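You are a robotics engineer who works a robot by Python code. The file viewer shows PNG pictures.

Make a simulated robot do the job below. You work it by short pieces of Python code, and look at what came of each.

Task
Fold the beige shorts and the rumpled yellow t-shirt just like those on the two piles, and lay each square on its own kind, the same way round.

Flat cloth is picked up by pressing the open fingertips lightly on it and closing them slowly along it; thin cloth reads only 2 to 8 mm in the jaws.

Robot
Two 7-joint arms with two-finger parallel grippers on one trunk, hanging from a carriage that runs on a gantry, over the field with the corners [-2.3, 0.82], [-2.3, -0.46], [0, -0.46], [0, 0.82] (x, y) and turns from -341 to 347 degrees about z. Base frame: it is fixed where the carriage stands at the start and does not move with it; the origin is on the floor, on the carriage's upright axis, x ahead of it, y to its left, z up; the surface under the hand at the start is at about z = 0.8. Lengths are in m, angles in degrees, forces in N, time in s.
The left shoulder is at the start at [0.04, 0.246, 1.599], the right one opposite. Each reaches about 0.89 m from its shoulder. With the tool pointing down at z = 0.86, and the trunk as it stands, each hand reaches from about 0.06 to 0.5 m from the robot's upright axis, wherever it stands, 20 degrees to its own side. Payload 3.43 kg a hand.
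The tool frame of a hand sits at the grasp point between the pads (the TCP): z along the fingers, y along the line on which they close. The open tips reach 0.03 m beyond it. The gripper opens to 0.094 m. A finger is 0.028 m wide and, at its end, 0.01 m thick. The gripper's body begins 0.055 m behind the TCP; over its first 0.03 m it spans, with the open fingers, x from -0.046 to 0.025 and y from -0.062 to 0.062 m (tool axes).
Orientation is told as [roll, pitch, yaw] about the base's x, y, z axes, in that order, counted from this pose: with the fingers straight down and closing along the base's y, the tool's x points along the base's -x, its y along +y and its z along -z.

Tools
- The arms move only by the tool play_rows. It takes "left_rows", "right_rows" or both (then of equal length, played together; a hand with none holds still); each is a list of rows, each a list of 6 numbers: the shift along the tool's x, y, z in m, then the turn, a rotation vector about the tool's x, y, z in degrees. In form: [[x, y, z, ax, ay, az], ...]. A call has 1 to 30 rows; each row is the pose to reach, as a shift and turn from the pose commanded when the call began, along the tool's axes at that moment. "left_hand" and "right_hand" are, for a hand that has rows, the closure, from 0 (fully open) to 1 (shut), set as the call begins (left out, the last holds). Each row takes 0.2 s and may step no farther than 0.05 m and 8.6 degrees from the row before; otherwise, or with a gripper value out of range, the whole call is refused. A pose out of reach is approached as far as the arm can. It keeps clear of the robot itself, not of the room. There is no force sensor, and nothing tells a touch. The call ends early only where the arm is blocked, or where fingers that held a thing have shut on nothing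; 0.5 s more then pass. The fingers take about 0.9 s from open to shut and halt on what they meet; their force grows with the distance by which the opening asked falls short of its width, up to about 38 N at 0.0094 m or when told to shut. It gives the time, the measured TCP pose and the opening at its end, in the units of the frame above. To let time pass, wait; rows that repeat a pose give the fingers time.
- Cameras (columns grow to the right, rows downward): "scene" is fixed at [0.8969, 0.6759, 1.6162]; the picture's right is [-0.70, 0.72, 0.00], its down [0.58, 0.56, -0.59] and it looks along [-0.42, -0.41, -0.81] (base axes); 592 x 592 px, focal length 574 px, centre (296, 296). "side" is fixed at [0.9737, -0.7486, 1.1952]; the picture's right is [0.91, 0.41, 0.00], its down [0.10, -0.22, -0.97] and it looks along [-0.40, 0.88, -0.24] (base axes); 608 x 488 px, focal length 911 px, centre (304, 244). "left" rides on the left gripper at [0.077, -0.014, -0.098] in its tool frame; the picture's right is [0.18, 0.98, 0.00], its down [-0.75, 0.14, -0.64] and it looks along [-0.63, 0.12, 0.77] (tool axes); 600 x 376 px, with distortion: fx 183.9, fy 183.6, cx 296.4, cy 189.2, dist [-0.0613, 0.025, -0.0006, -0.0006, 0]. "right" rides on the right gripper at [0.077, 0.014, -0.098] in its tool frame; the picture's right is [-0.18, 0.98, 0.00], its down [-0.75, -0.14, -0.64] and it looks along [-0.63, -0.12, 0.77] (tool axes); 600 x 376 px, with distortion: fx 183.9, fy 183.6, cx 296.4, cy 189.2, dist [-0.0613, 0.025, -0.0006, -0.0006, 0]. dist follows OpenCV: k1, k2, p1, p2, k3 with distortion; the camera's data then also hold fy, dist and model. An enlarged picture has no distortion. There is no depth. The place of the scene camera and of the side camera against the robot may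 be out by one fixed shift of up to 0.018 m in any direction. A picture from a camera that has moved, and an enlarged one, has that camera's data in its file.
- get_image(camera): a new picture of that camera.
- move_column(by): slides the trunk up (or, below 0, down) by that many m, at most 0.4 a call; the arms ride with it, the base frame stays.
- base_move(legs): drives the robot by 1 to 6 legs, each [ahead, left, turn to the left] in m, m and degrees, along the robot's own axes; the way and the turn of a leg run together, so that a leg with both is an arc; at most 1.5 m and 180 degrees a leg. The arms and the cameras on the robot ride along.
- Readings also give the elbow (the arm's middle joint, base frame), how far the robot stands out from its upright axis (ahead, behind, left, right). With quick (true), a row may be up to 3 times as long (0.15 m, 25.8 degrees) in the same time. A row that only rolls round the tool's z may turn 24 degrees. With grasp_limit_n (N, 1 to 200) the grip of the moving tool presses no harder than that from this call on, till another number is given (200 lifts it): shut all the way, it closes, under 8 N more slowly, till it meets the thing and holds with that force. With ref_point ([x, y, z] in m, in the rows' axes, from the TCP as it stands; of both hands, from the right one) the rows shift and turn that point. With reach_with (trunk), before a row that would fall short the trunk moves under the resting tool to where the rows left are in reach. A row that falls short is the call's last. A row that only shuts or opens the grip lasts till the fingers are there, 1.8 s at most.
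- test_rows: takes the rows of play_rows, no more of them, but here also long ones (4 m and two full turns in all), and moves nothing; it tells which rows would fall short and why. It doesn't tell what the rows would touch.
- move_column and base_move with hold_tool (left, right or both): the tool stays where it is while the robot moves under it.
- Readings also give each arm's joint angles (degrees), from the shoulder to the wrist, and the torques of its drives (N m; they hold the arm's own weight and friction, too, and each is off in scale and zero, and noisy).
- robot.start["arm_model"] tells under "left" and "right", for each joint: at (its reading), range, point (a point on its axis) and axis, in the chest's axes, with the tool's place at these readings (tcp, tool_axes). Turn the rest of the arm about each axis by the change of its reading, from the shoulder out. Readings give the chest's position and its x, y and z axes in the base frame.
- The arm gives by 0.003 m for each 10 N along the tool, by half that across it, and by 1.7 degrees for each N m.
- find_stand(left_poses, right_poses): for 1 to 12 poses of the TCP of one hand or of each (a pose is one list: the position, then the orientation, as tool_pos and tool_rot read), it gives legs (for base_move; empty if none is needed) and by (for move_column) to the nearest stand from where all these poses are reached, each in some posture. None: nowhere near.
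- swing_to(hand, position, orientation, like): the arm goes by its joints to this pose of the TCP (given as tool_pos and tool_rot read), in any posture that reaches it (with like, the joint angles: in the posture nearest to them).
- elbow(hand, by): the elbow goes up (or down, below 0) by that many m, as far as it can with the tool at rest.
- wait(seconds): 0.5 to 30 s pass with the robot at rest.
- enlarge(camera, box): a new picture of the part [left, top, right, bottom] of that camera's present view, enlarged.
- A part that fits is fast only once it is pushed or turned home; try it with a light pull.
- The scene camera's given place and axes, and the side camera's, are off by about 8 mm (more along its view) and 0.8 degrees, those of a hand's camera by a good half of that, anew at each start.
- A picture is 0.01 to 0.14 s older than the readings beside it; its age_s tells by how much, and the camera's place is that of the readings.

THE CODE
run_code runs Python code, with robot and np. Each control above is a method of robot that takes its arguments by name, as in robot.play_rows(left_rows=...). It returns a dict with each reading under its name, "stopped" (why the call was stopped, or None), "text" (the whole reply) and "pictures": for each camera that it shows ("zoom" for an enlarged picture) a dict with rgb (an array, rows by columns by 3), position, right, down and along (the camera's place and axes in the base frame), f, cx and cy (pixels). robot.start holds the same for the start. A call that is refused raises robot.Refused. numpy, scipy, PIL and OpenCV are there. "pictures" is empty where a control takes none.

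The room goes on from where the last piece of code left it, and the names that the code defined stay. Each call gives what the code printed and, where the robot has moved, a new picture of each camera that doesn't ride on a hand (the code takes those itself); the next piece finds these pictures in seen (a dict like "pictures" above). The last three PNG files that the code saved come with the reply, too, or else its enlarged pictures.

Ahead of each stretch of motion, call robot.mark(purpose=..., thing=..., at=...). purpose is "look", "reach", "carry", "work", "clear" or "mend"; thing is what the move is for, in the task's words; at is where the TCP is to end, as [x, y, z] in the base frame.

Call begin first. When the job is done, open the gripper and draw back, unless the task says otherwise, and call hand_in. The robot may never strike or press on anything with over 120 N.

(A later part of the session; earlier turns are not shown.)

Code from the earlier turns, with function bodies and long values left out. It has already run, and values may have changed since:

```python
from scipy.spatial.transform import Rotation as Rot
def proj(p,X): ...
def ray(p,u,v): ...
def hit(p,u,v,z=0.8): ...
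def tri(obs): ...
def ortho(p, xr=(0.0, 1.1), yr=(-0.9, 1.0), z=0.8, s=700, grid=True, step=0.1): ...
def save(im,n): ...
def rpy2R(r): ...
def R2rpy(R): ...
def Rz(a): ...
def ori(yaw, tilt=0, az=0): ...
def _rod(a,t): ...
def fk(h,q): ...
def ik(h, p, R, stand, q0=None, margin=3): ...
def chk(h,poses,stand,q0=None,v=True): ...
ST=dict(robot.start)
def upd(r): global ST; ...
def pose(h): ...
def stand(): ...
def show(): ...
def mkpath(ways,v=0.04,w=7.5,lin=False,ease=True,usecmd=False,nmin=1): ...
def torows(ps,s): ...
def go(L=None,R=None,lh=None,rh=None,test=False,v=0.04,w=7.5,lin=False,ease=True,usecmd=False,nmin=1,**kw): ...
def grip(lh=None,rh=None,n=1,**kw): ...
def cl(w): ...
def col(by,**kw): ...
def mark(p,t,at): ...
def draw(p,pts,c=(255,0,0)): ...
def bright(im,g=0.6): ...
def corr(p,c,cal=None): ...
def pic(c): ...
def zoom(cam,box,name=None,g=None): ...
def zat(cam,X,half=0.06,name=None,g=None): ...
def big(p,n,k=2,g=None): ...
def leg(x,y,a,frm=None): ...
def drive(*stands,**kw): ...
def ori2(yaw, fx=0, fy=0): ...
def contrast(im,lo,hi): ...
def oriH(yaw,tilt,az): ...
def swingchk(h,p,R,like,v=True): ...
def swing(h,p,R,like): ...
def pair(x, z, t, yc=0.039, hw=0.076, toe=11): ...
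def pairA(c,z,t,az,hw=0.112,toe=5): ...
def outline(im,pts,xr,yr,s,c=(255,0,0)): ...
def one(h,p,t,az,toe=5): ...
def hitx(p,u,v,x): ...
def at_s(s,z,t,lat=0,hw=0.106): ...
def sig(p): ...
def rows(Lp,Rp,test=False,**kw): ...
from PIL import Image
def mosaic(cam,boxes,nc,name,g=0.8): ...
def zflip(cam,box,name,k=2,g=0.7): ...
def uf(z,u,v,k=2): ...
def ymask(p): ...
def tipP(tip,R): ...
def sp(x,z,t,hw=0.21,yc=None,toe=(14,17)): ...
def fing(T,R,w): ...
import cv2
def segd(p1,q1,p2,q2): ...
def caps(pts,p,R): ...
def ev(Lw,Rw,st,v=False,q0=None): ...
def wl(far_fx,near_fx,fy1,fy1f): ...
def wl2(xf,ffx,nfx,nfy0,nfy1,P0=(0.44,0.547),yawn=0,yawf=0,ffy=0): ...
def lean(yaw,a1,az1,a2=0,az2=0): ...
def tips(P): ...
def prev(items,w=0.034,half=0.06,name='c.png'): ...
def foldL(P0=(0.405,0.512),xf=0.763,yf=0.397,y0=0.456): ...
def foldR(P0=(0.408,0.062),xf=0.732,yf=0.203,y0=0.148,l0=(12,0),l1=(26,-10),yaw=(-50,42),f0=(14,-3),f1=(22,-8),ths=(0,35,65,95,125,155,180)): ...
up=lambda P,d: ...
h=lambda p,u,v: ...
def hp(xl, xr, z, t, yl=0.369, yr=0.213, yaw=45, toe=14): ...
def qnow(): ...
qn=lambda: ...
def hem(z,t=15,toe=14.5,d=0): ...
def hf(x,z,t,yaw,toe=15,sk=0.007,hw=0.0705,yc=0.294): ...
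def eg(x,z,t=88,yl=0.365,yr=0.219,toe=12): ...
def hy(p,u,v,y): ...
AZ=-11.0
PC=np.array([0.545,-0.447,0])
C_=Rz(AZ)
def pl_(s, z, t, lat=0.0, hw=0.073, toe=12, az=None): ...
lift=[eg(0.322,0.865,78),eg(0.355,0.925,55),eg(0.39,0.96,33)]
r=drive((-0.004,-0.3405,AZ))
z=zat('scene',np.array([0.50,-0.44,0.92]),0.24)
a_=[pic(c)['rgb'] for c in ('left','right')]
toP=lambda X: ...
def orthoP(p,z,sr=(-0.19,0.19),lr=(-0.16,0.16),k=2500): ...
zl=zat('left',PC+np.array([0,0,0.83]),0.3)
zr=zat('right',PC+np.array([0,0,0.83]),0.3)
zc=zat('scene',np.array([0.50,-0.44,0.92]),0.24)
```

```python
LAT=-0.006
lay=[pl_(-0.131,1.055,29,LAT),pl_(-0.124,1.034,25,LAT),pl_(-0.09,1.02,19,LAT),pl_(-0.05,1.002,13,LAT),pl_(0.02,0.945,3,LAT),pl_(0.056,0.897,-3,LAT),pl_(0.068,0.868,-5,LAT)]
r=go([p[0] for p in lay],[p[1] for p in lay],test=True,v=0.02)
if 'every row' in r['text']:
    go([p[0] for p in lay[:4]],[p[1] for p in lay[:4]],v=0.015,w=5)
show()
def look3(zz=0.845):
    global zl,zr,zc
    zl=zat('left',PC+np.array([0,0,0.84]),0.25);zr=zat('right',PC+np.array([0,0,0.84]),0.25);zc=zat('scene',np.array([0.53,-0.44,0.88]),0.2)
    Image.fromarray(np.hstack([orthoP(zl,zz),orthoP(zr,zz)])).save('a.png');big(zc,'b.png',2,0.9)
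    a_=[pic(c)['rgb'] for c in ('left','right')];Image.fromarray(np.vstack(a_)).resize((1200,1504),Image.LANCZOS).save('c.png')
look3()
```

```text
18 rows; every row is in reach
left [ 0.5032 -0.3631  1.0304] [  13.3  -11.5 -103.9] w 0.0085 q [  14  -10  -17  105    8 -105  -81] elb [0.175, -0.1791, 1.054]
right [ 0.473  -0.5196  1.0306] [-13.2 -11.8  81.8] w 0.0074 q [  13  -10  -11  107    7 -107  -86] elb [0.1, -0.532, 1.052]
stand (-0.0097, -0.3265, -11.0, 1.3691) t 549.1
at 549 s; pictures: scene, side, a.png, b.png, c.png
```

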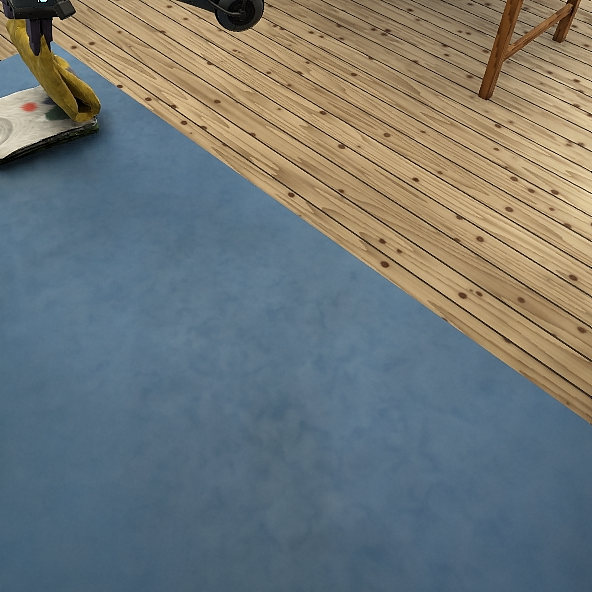

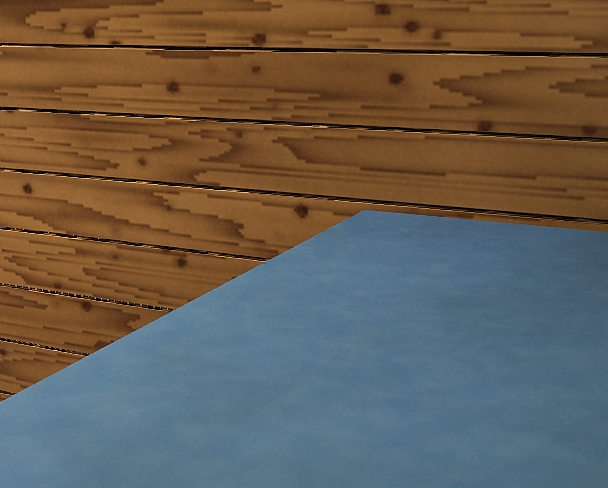

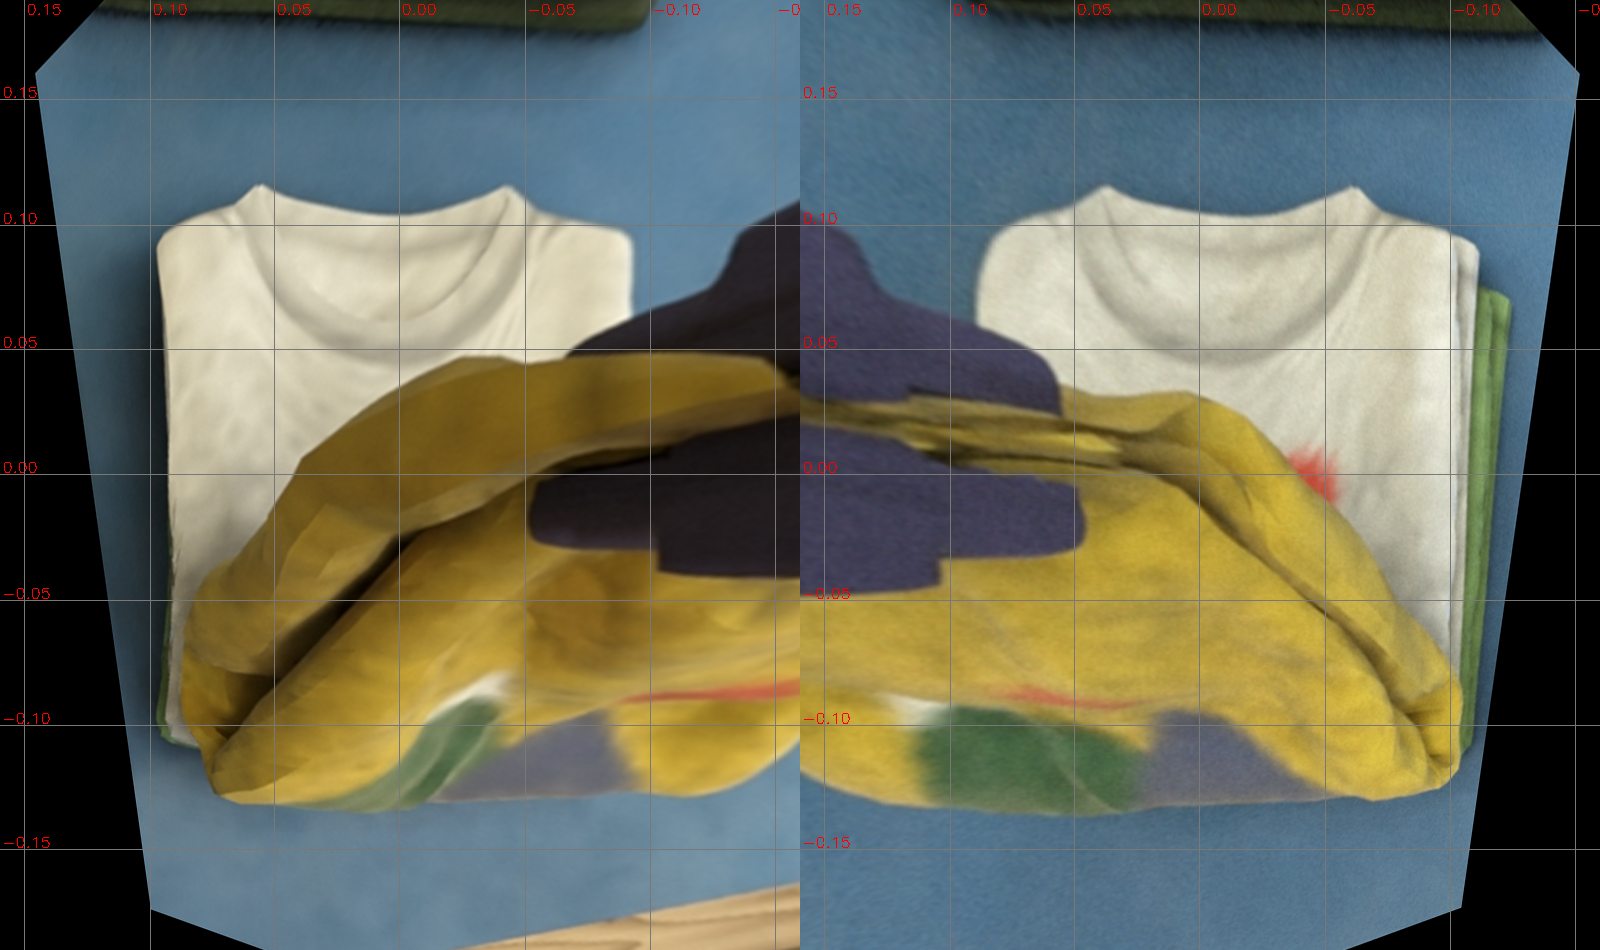

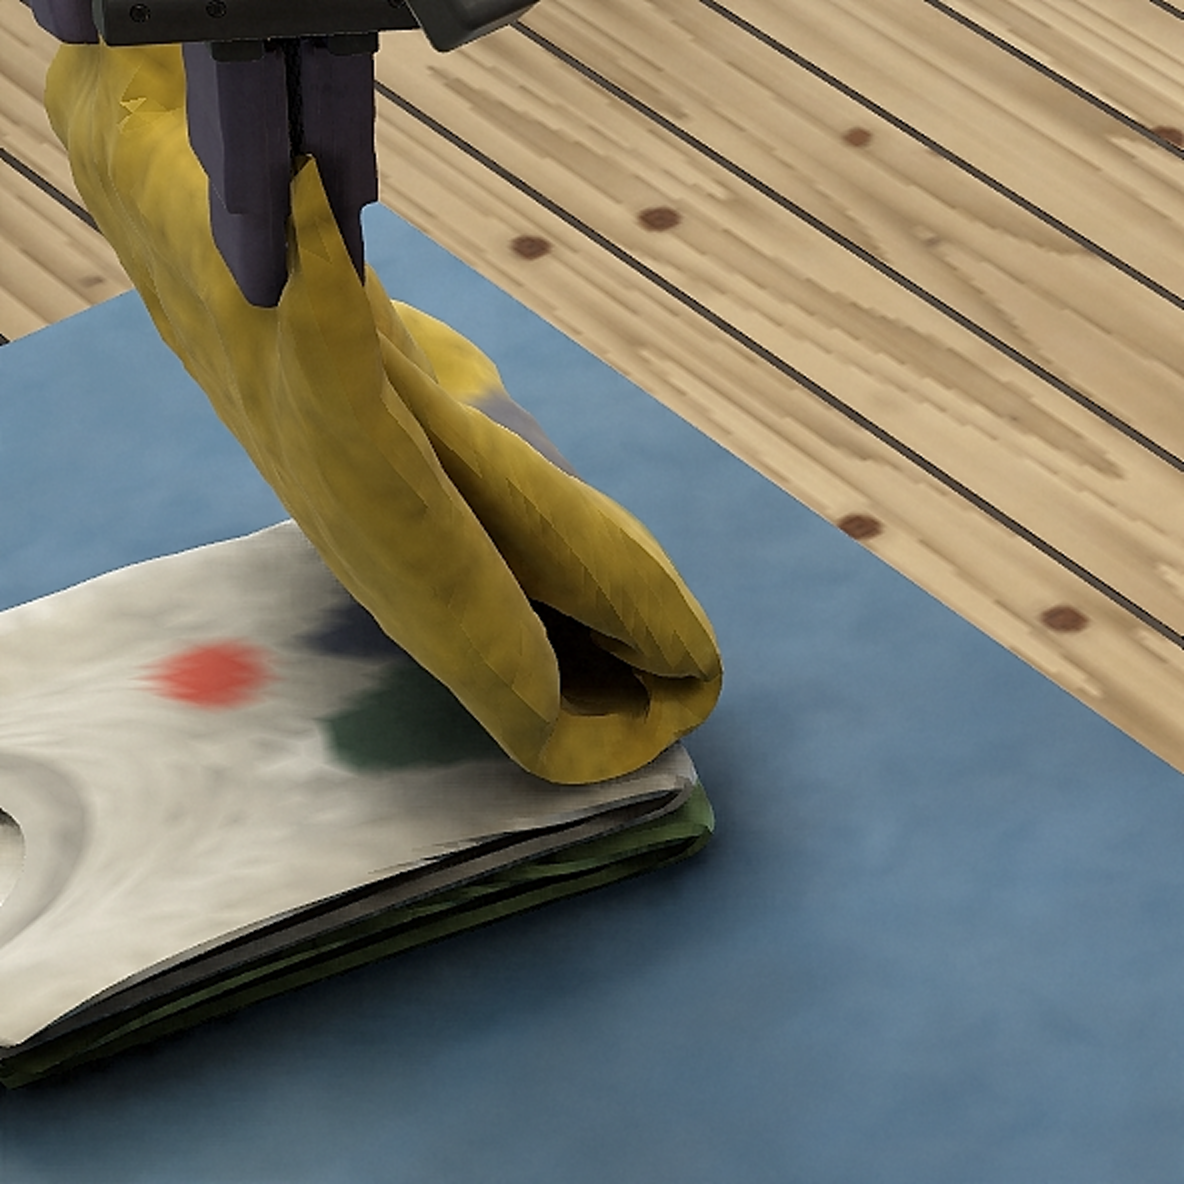

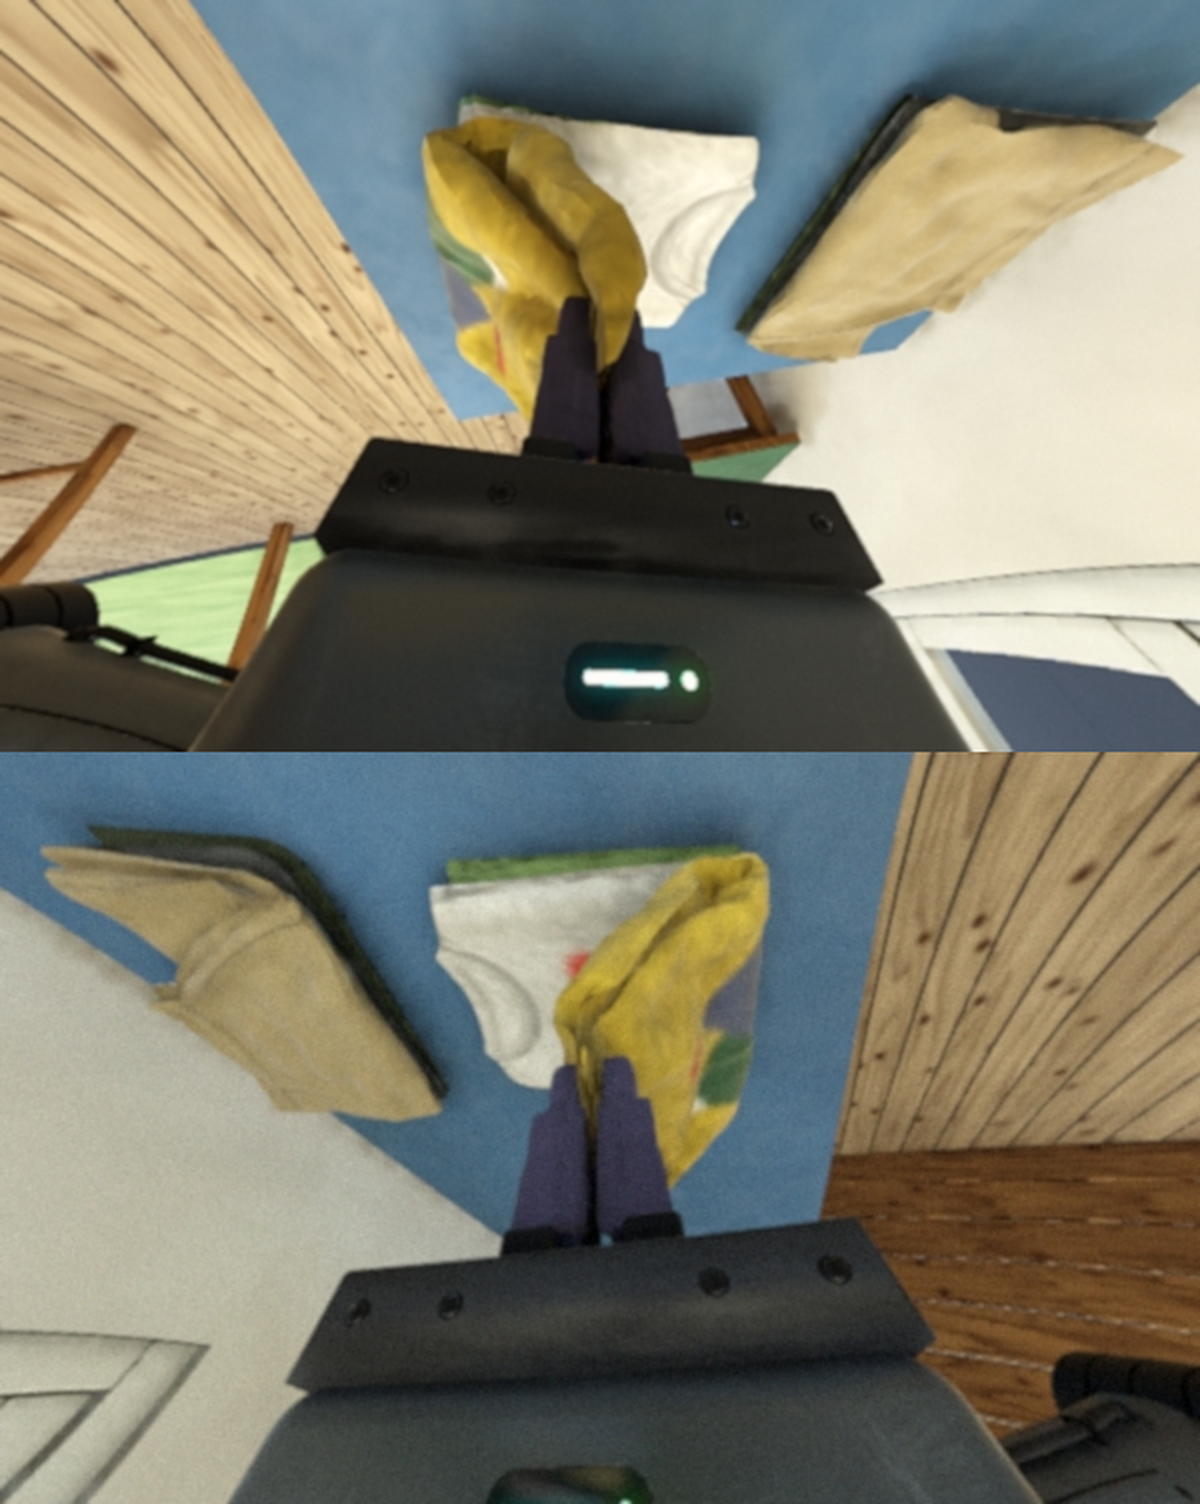

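```python
lay2=[pl_(-0.01,0.978,7,LAT),pl_(0.025,0.944,2,LAT),pl_(0.056,0.899,-3,LAT),pl_(0.068,0.870,-5,LAT)]
r=go([p[0] for p in lay2],[p[1] for p in lay2],test=True,v=0.016)
if 'every row' in r['text']:
    go([p[0] for p in lay2],[p[1] for p in lay2],v=0.016,w=5)
show();look3(0.85)
```

```text
13 rows; every row is in reach
left [ 0.6281 -0.3892  0.8993] [ -5.  -12.2 -99.7] w 0.0085 q [ 48 -15   5  33  10 -84 -90] elb [0.323, -0.229, 1.173]
right [ 0.5988 -0.5448  0.899 ] [  4.9 -12.   77.8] w 0.0074 q [ 46 -13   6  37   7 -86 -91] elb [0.254, -0.556, 1.16]
stand (-0.0097, -0.3265, -11.0, 1.3688) t 552.3
at 554 s; pictures: scene, side, a.png, b.png, c.png
```

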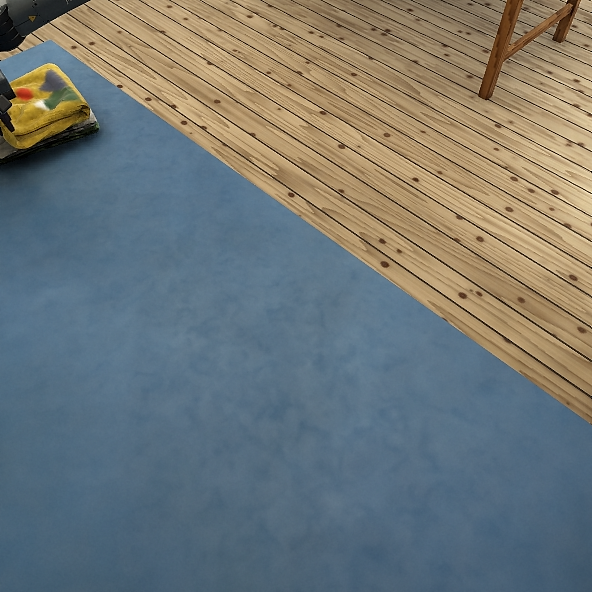

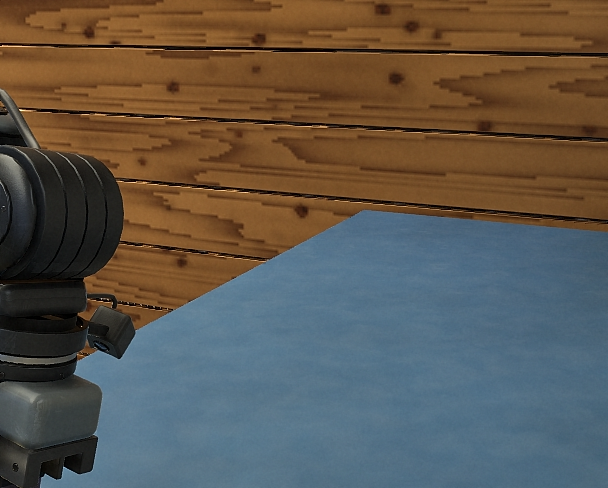

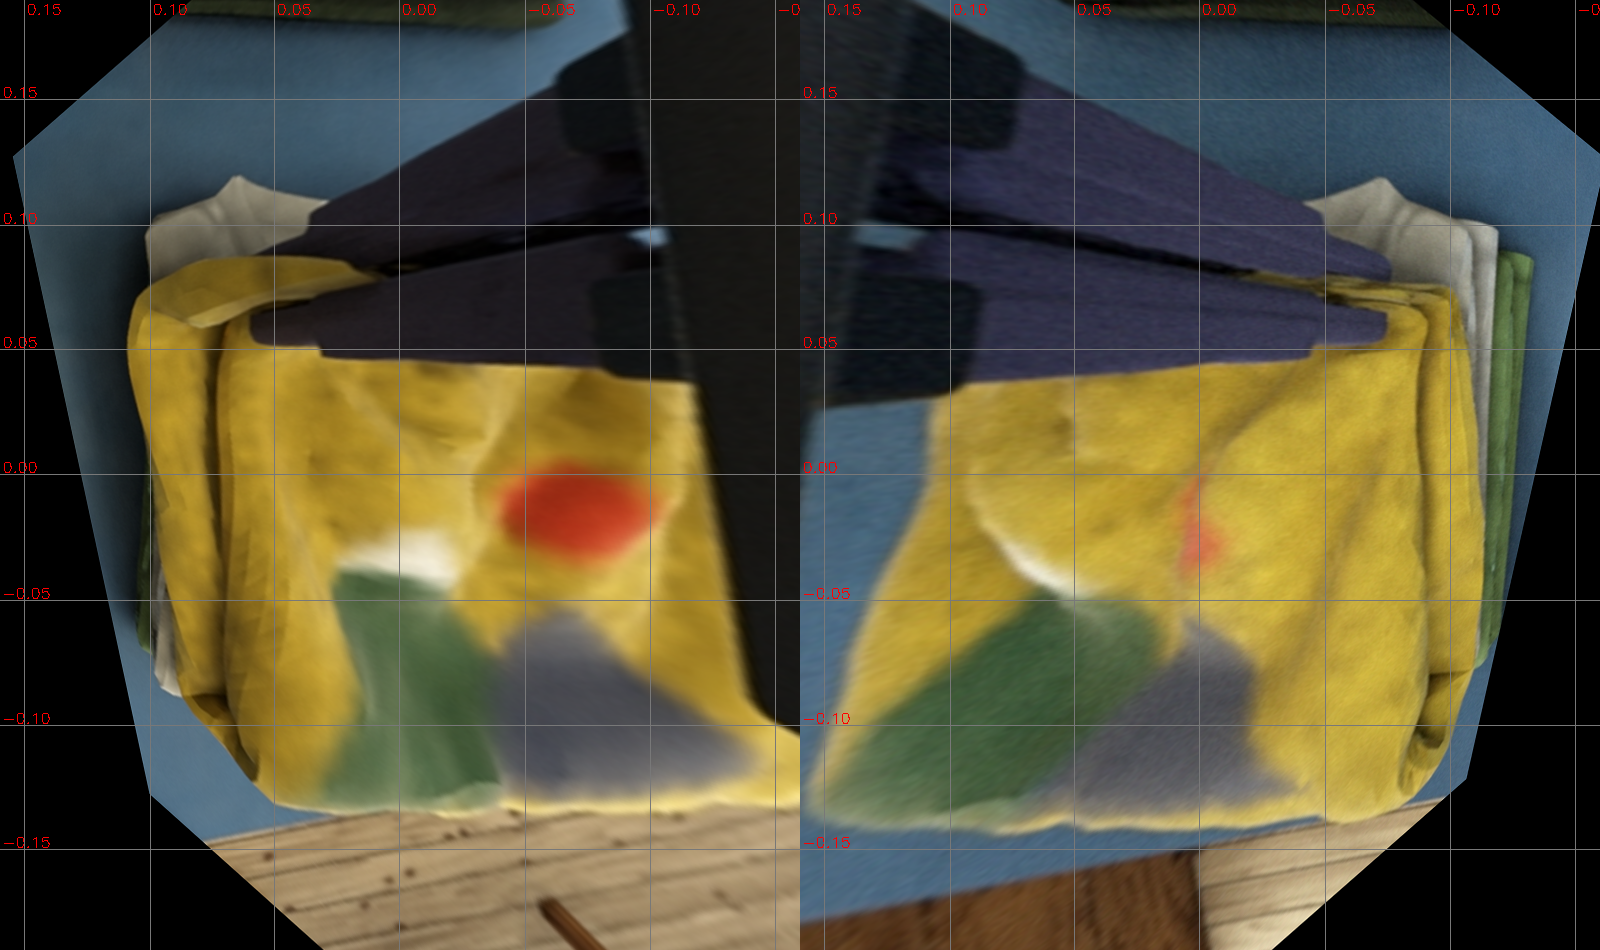

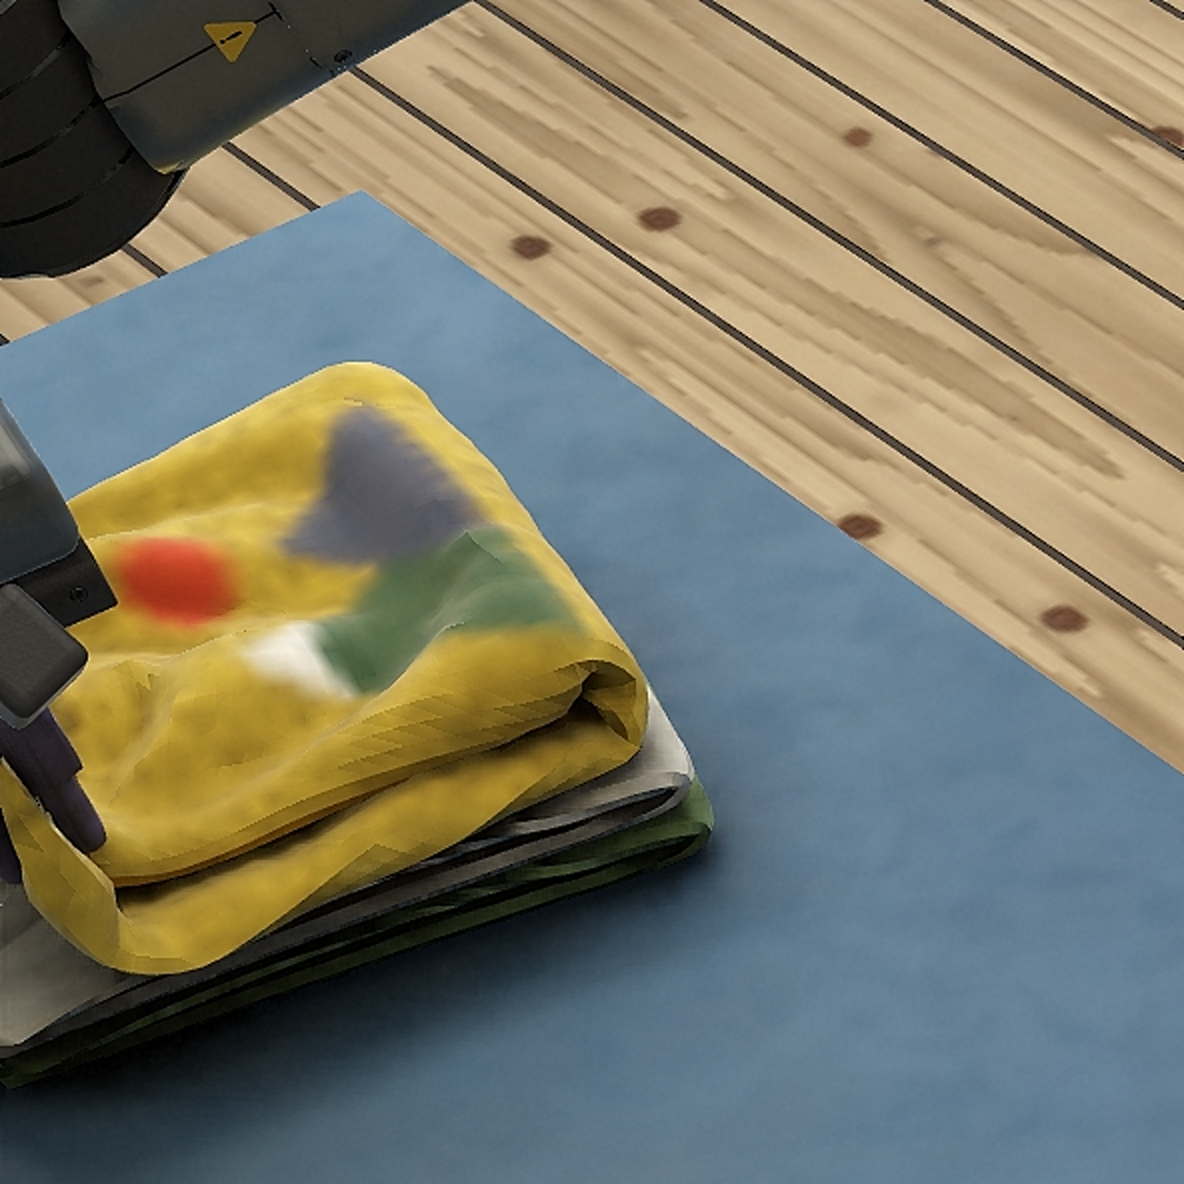

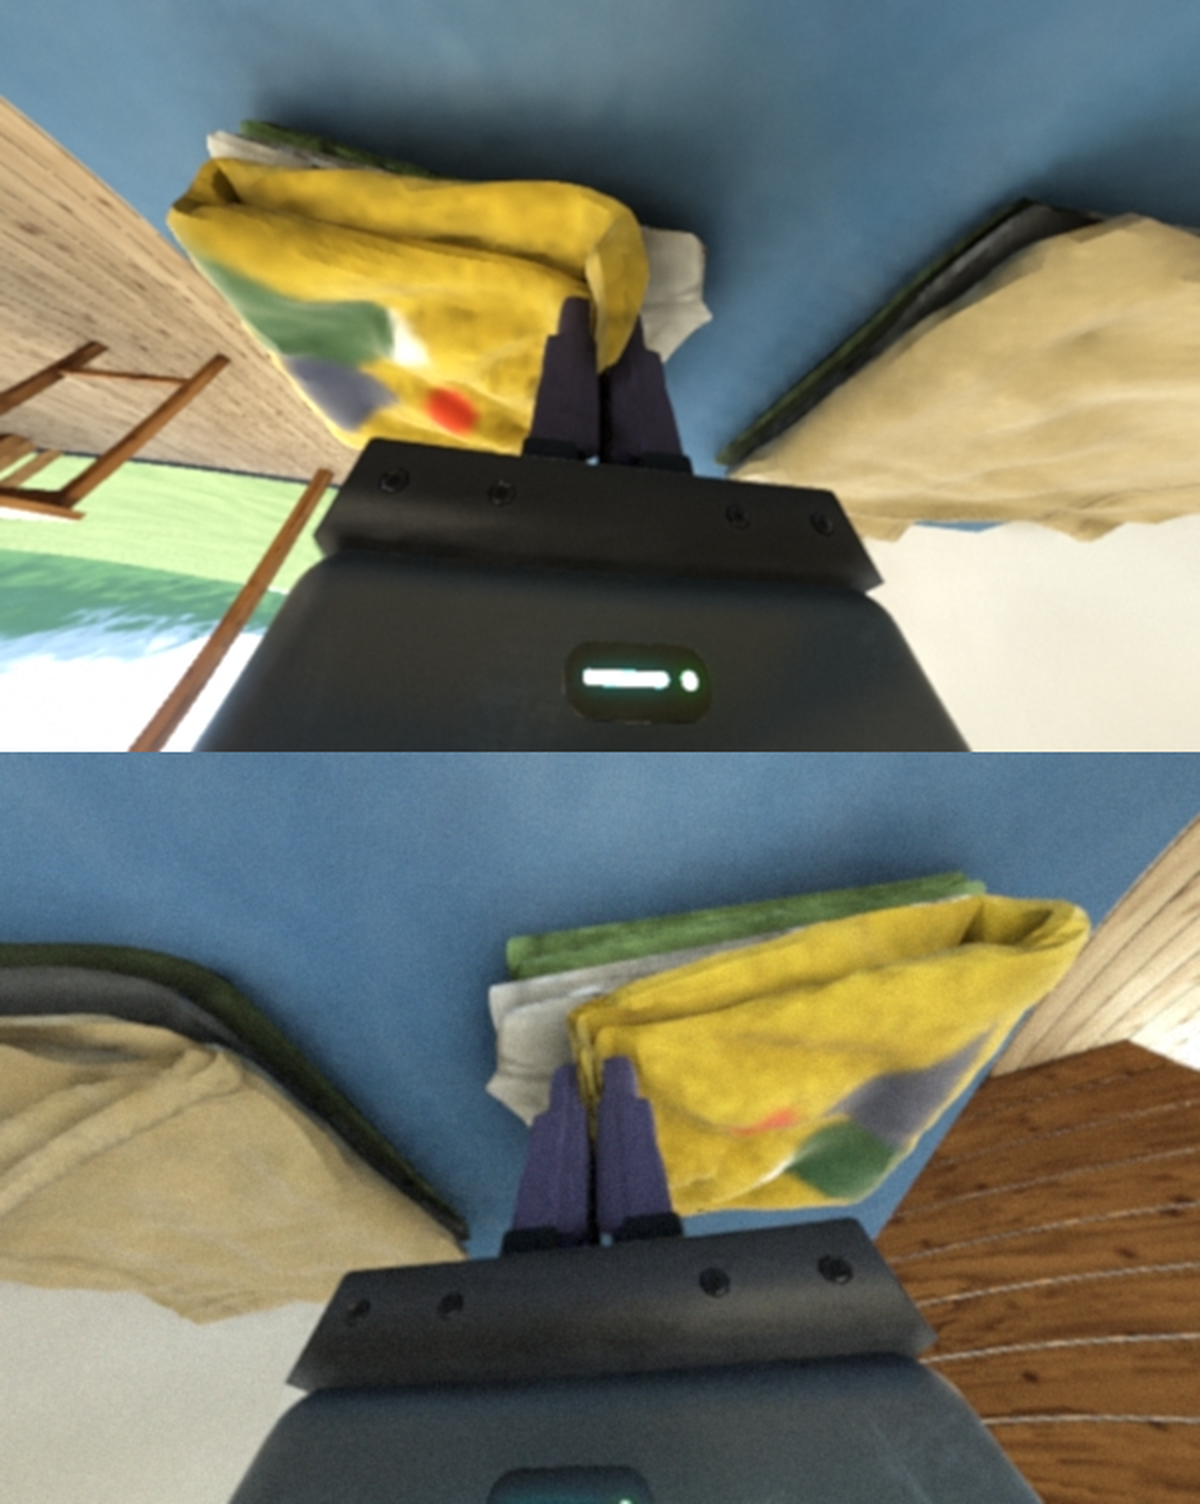

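```python
A=pl_(0.068,0.862,-6,LAT);B=pl_(0.090,0.864,-1,LAT)
Wr=[pl_(0.112,0.868,4,LAT),pl_(0.124,0.895,7,LAT),pl_(0.09,0.96,10,LAT,hw=0.08)]
r=go([p[0] for p in [A,B]+Wr],[p[1] for p in [A,B]+Wr],test=True,v=0.015)
if 'every row' in r['text']:
    go([A[0]],[A[1]],v=0.012)
    mark('clear','yellow t-shirt',Wr[-1][0][0])
    go([B[0]],[B[1]],lh=cl(0.052),rh=cl(0.052),nmin=4,ease=False)
    go([p[0] for p in Wr],[p[1] for p in Wr],v=0.02)
show();look3(0.85)
```

```text
12 rows; every row is in reach
left [ 0.6438 -0.3843  0.9893] [  10.   -12.1 -103. ] w 0.0525 q [ 37 -15  -3  64   9 -91 -90] elb [0.281, -0.222, 1.126]
right [ 0.6113 -0.553   0.9886] [ -9.9 -11.7  80.8] w 0.0514 q [ 36 -13   0  67   6 -92 -90] elb [0.217, -0.545, 1.121]
stand (-0.0097, -0.3265, -11.0, 1.3688) t 558.2
at 558 s; pictures: scene, side, a.png, b.png, c.png
```

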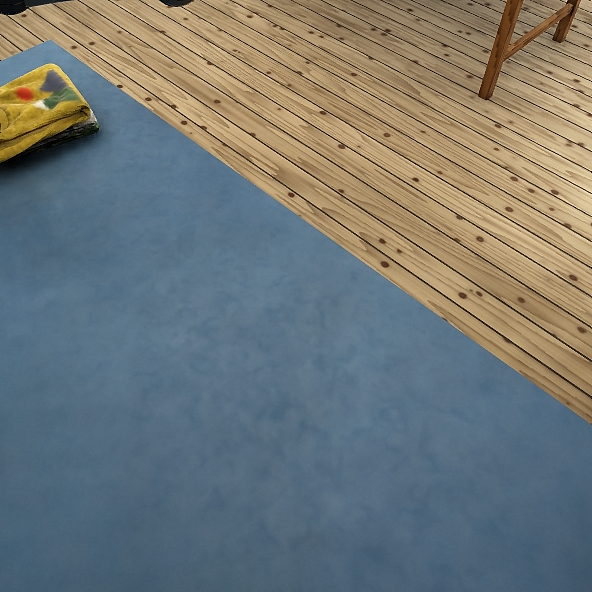

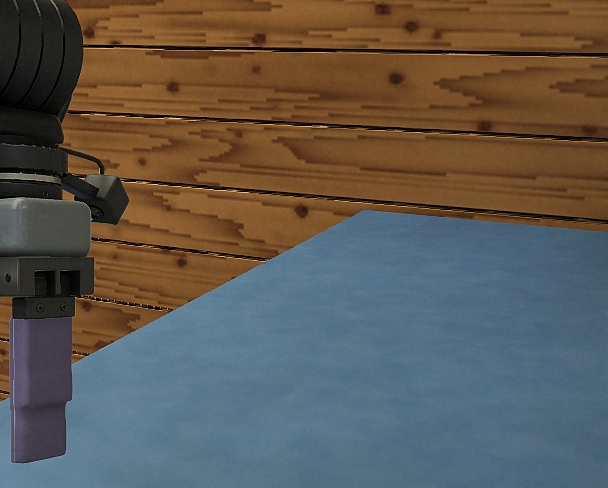

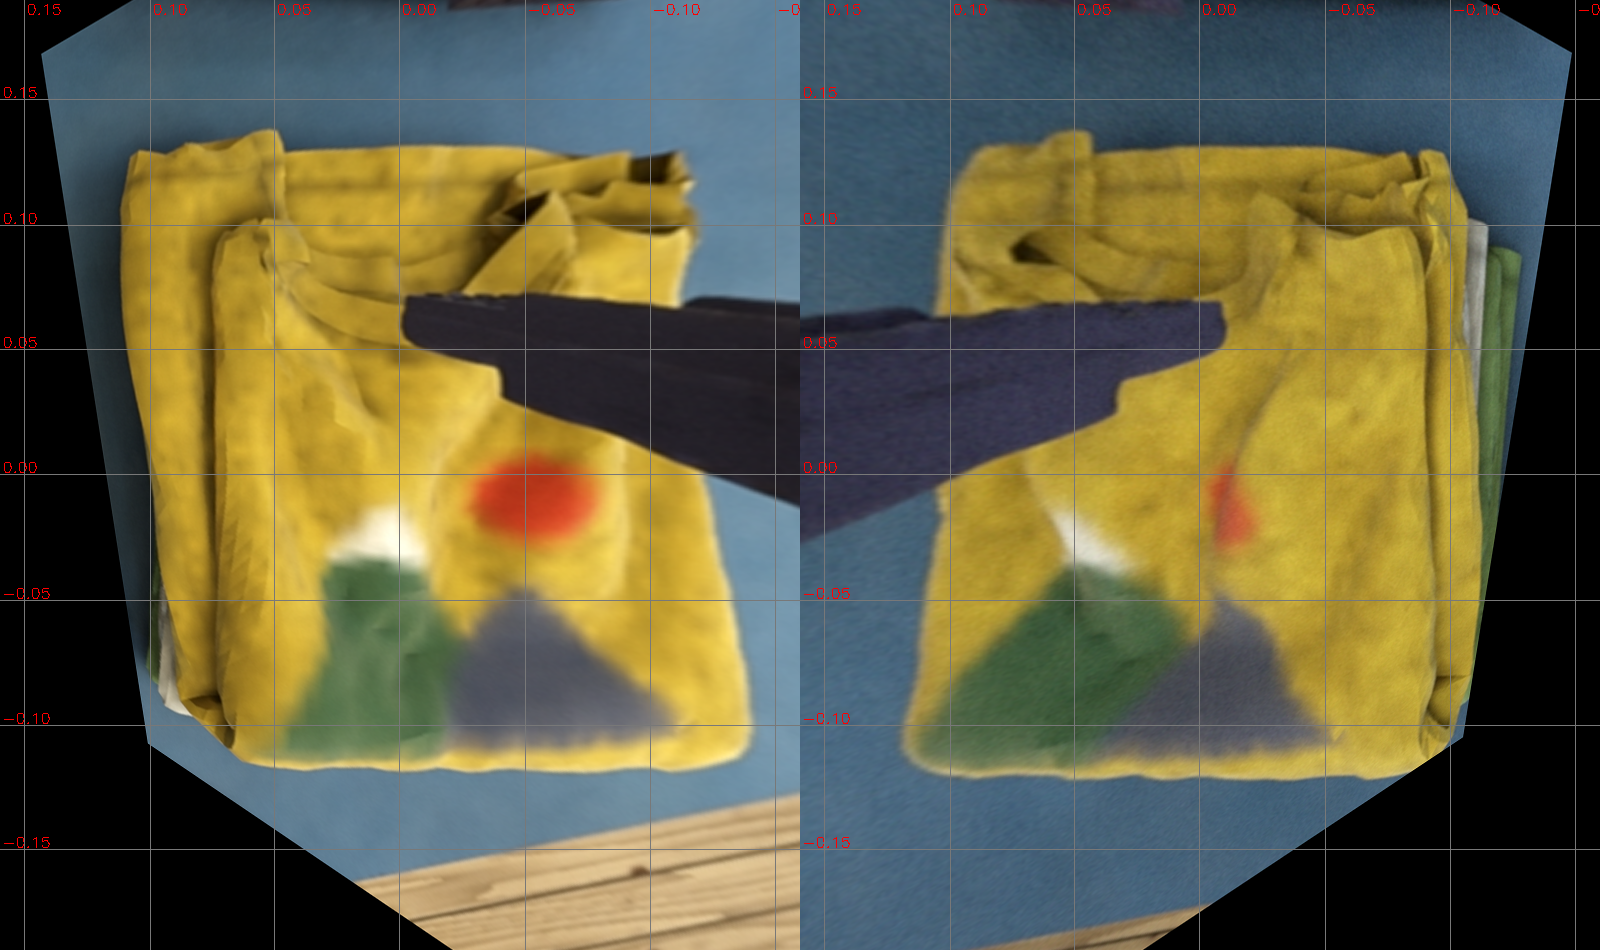

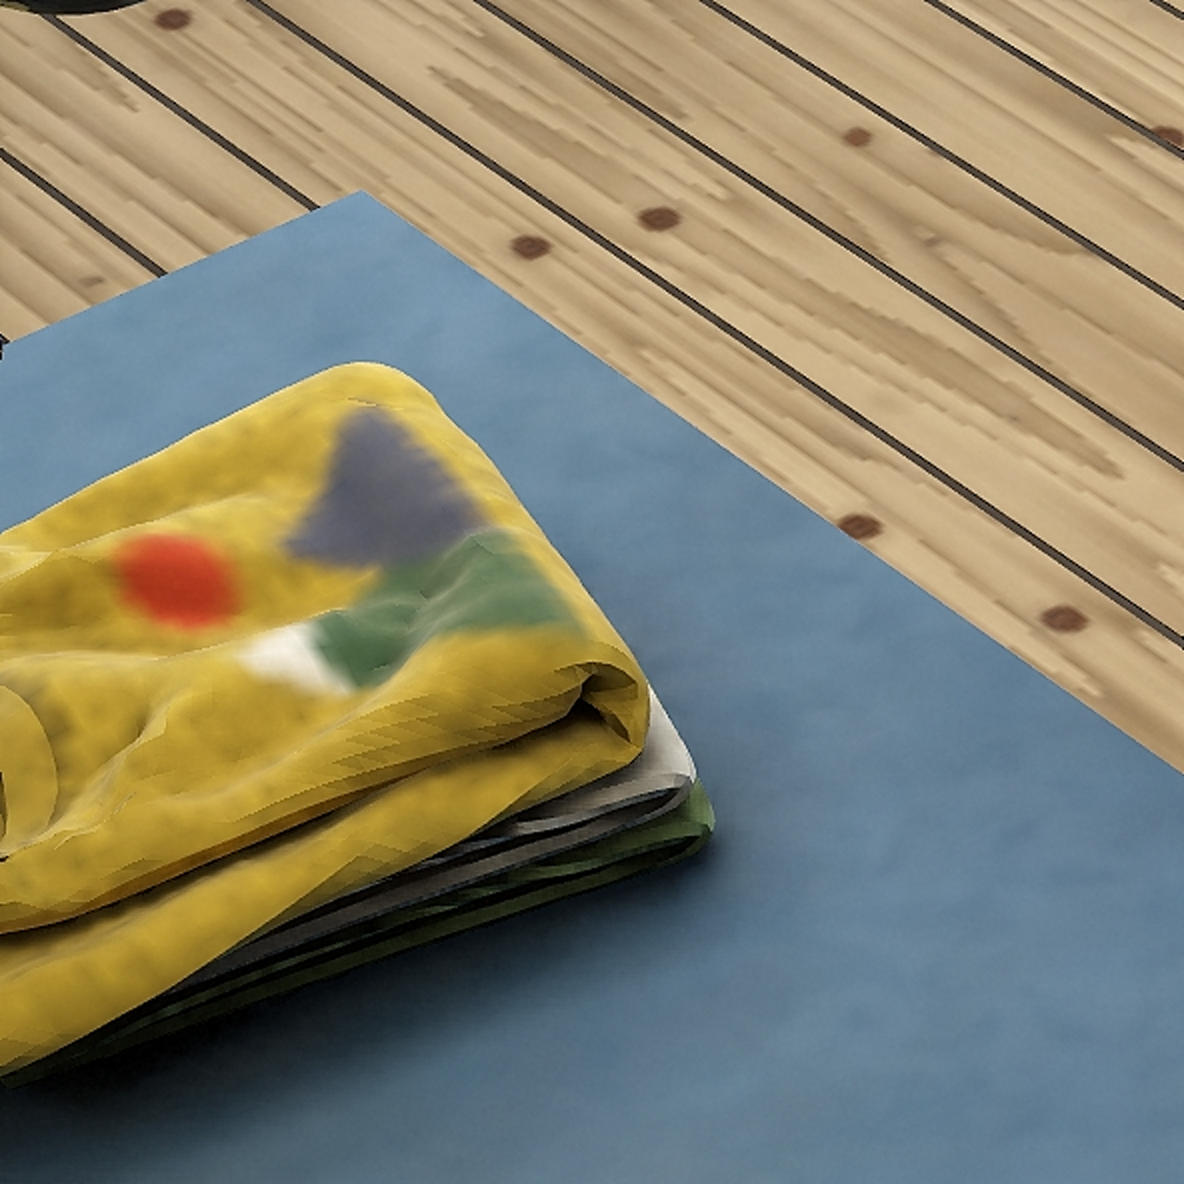

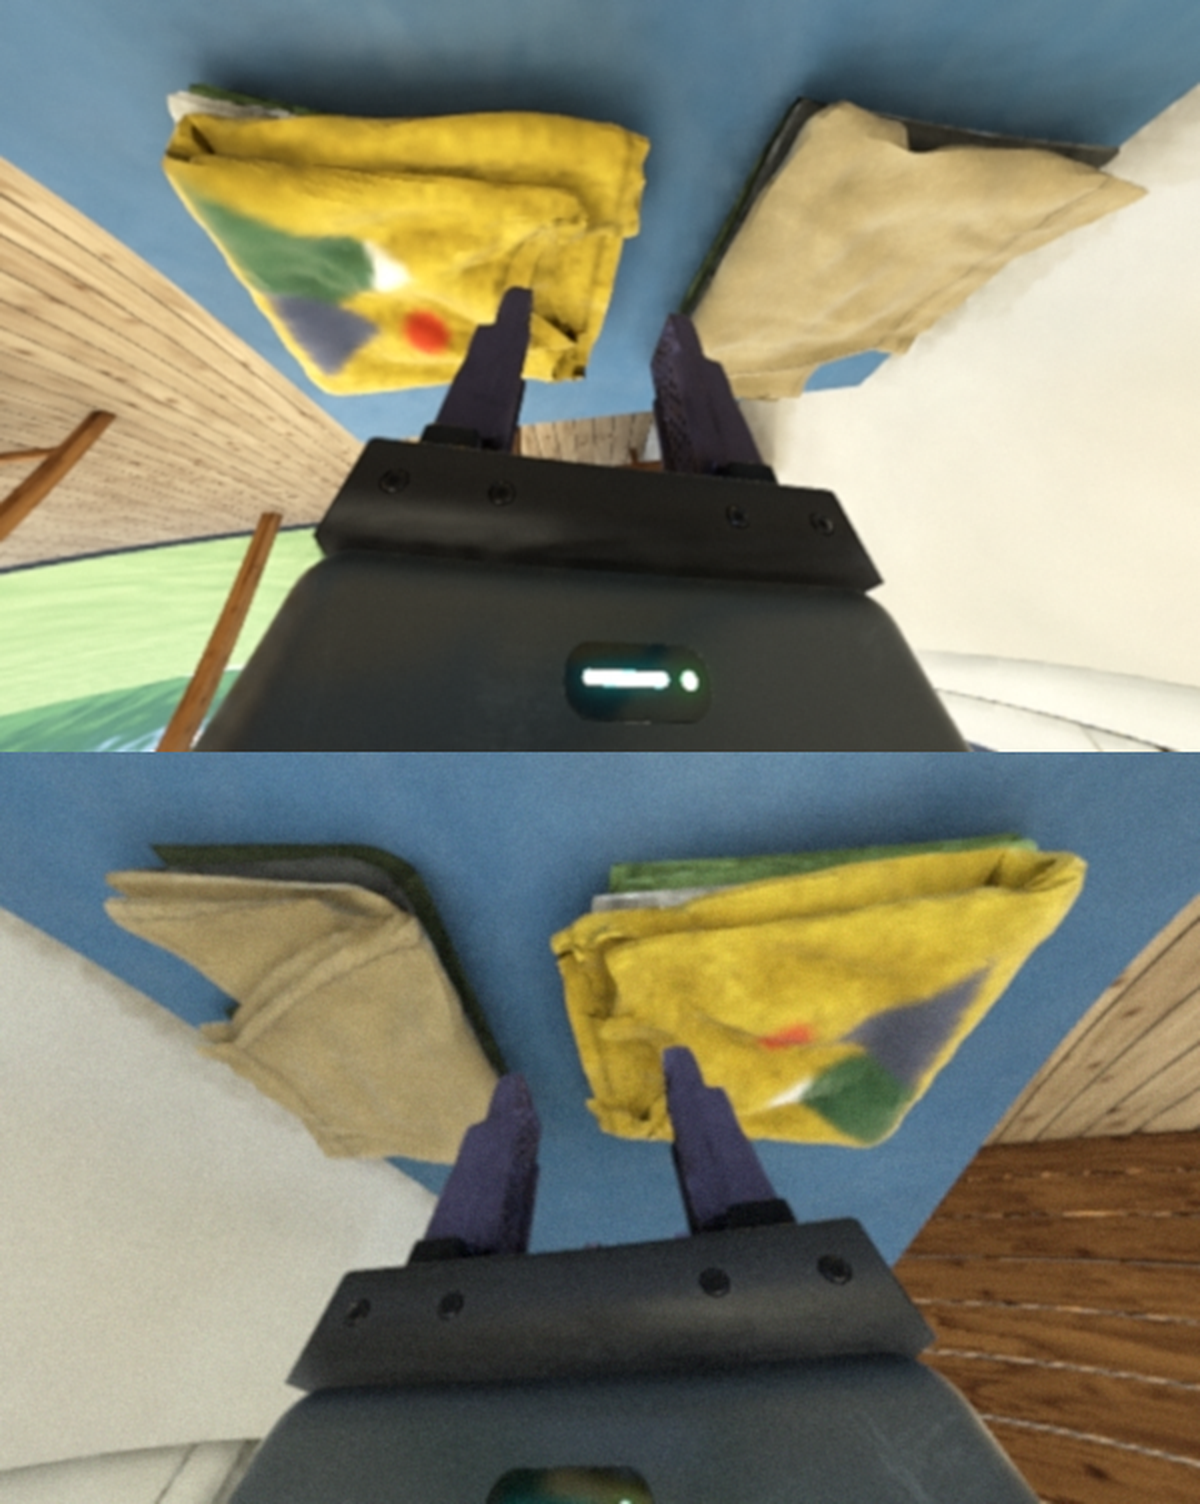

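```python
zl=zat('left',PC+C_@np.array([0.06,0.02,0])+np.array([0,0,0.85]),0.16);zr=zat('right',PC+C_@np.array([0.06,-0.02,0])+np.array([0,0,0.85]),0.16)
big(zl,'a.png',2,1.0);big(zr,'b.png',2,0.9)
print(toP(zl['position']),toP(zr['position']))
ZL=zat('left',PC+np.array([0,0,0.84]),0.25);ZR=zat('right',PC+np.array([0,0,0.84]),0.25)
cL,cR=toP(ZL['position']),toP(ZR['position'])
def st2(a,b,z0=0.85):
    # a,b: (s,lat) of one feature in the left and right ortho at z0
    A=np.array([a[0],a[1],z0])-cL;B=np.array([b[0],b[1],z0])-cR
    t=np.linalg.lstsq(np.c_[A,-B],cR-cL,rcond=None)[0];return np.round((cL+A*t[0]+cR+B*t[1])/2,3)
f=lambda u,v,o=0:(0.19-v/2500,0.16-(u-o)/2500)
for n,(a,b) in dict(hemL=((275,130),(1085,131)),neckR=((555,191),(1258,193)),blue=((525,587),(1220,592)),blueR=((680,728),(1343,740)),snow=((390,507),(1060,507)),neckL=((265,222),(1015,245)),shR=((690,230),(1415,228)),hemR=((682,152),(1440,152))).items(): print(n,st2(f(*a),f(*b,800)))
```

```text
[0.0555 0.177  1.066 ] [ 0.0597 -0.1869  1.0599]
hemL [0.139 0.049 0.848]
neckR [ 0.108 -0.039  0.871]
blue [-0.035 -0.027  0.872]
blueR [-0.082 -0.075  0.878]
snow [-0.004  0.025  0.877]
neckL [0.094 0.061 0.861]
shR [ 0.095 -0.094  0.866]
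hemR [ 0.126 -0.1    0.859]
at 558 s; pictures: a.png, b.png
```

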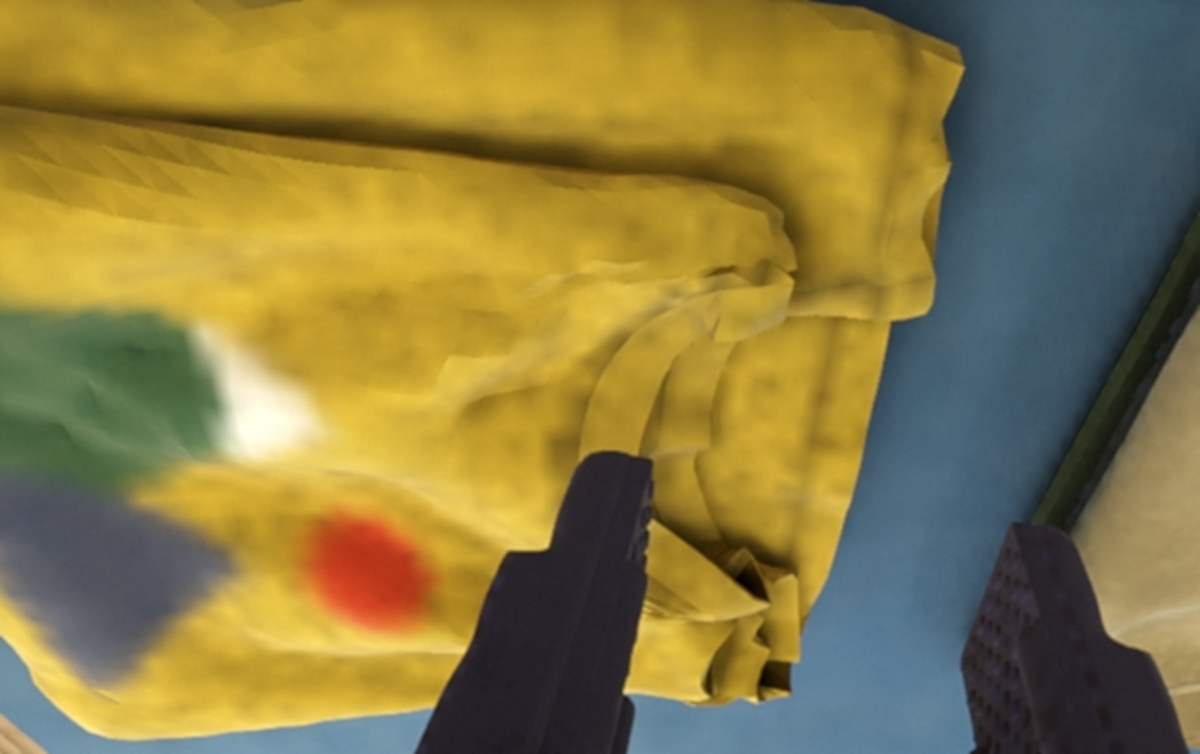

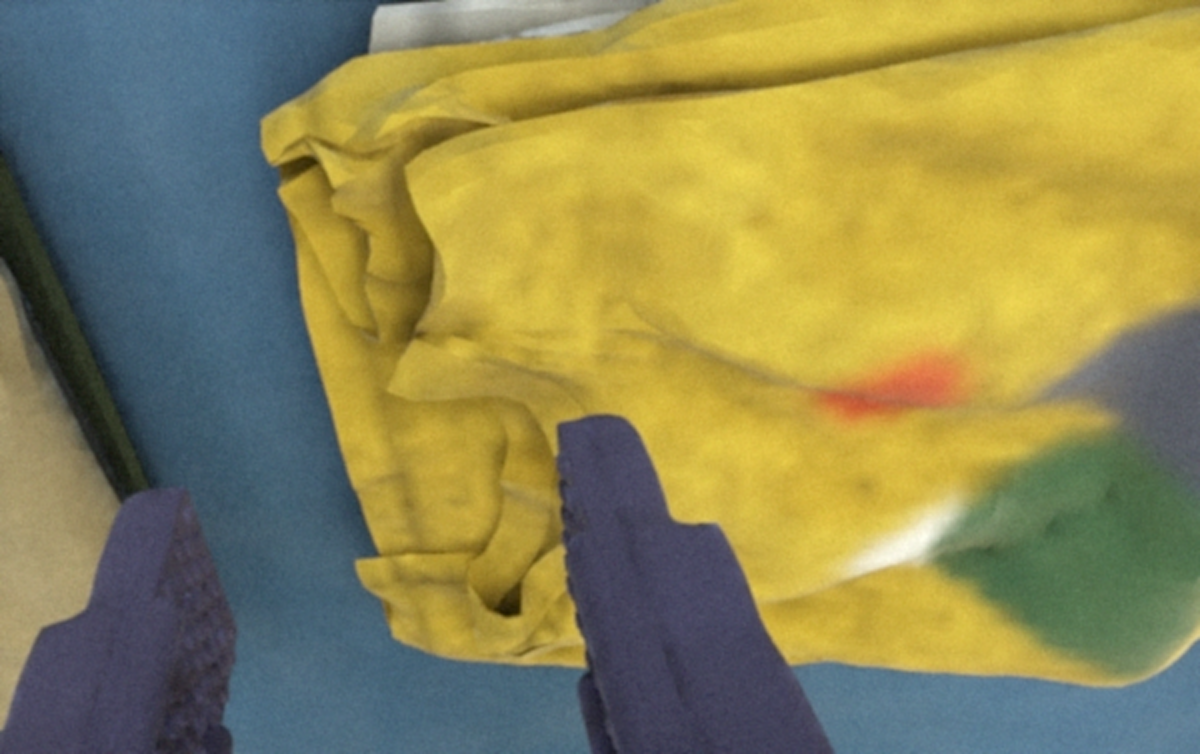

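```python
def pq(sl,ll,sr,lr,z,t=0,toe=14,zr=None):
    Ry=Rot.from_euler('y',-t,degrees=True).as_matrix()
    return tipP(PC+C_@np.array([sl,ll,0])+np.array([0,0,z]),C_@Ry@ori(-90,toe,-90)),tipP(PC+C_@np.array([sr,lr,0])+np.array([0,0,z if zr is None else zr]),C_@Ry@ori(90,toe,90))
H=pq(0.068,0.06,0.068,-0.075,0.895,2);A=pq(0.068,0.058,0.068,-0.073,0.849,0,zr=0.851);B=pq(0.082,0.066,0.081,-0.075,0.849,0,zr=0.851)
r=go([H[0],A[0],B[0]],[H[1],A[1],B[1]],test=True,v=0.02)
if 'every row' in r['text']:
    mark('work','yellow t-shirt, draw shoulders even with the hem',B[0][0])
    go([H[0],A[0]],[H[1],A[1]],lh=1,rh=1,v=0.02)
    go([B[0]],[B[1]],v=0.007,usecmd=True)
show();look3(0.85)
```

```text
8 rows; every row is in reach
left [ 0.64   -0.3901  0.8769] [   0.4  -13.8 -101.1] w 0.0 q [ 48 -15   8  29   8 -75 -92] elb [0.324, -0.226, 1.172]
right [ 0.6089 -0.5432  0.8796] [ -0.4 -14.   79.2] w 0.0 q [ 44 -12   8  36   2 -79 -90] elb [0.249, -0.558, 1.154]
stand (-0.0097, -0.3265, -11.0, 1.3691) t 561.4
at 564 s; pictures: scene, side, a.png, b.png, c.png
```

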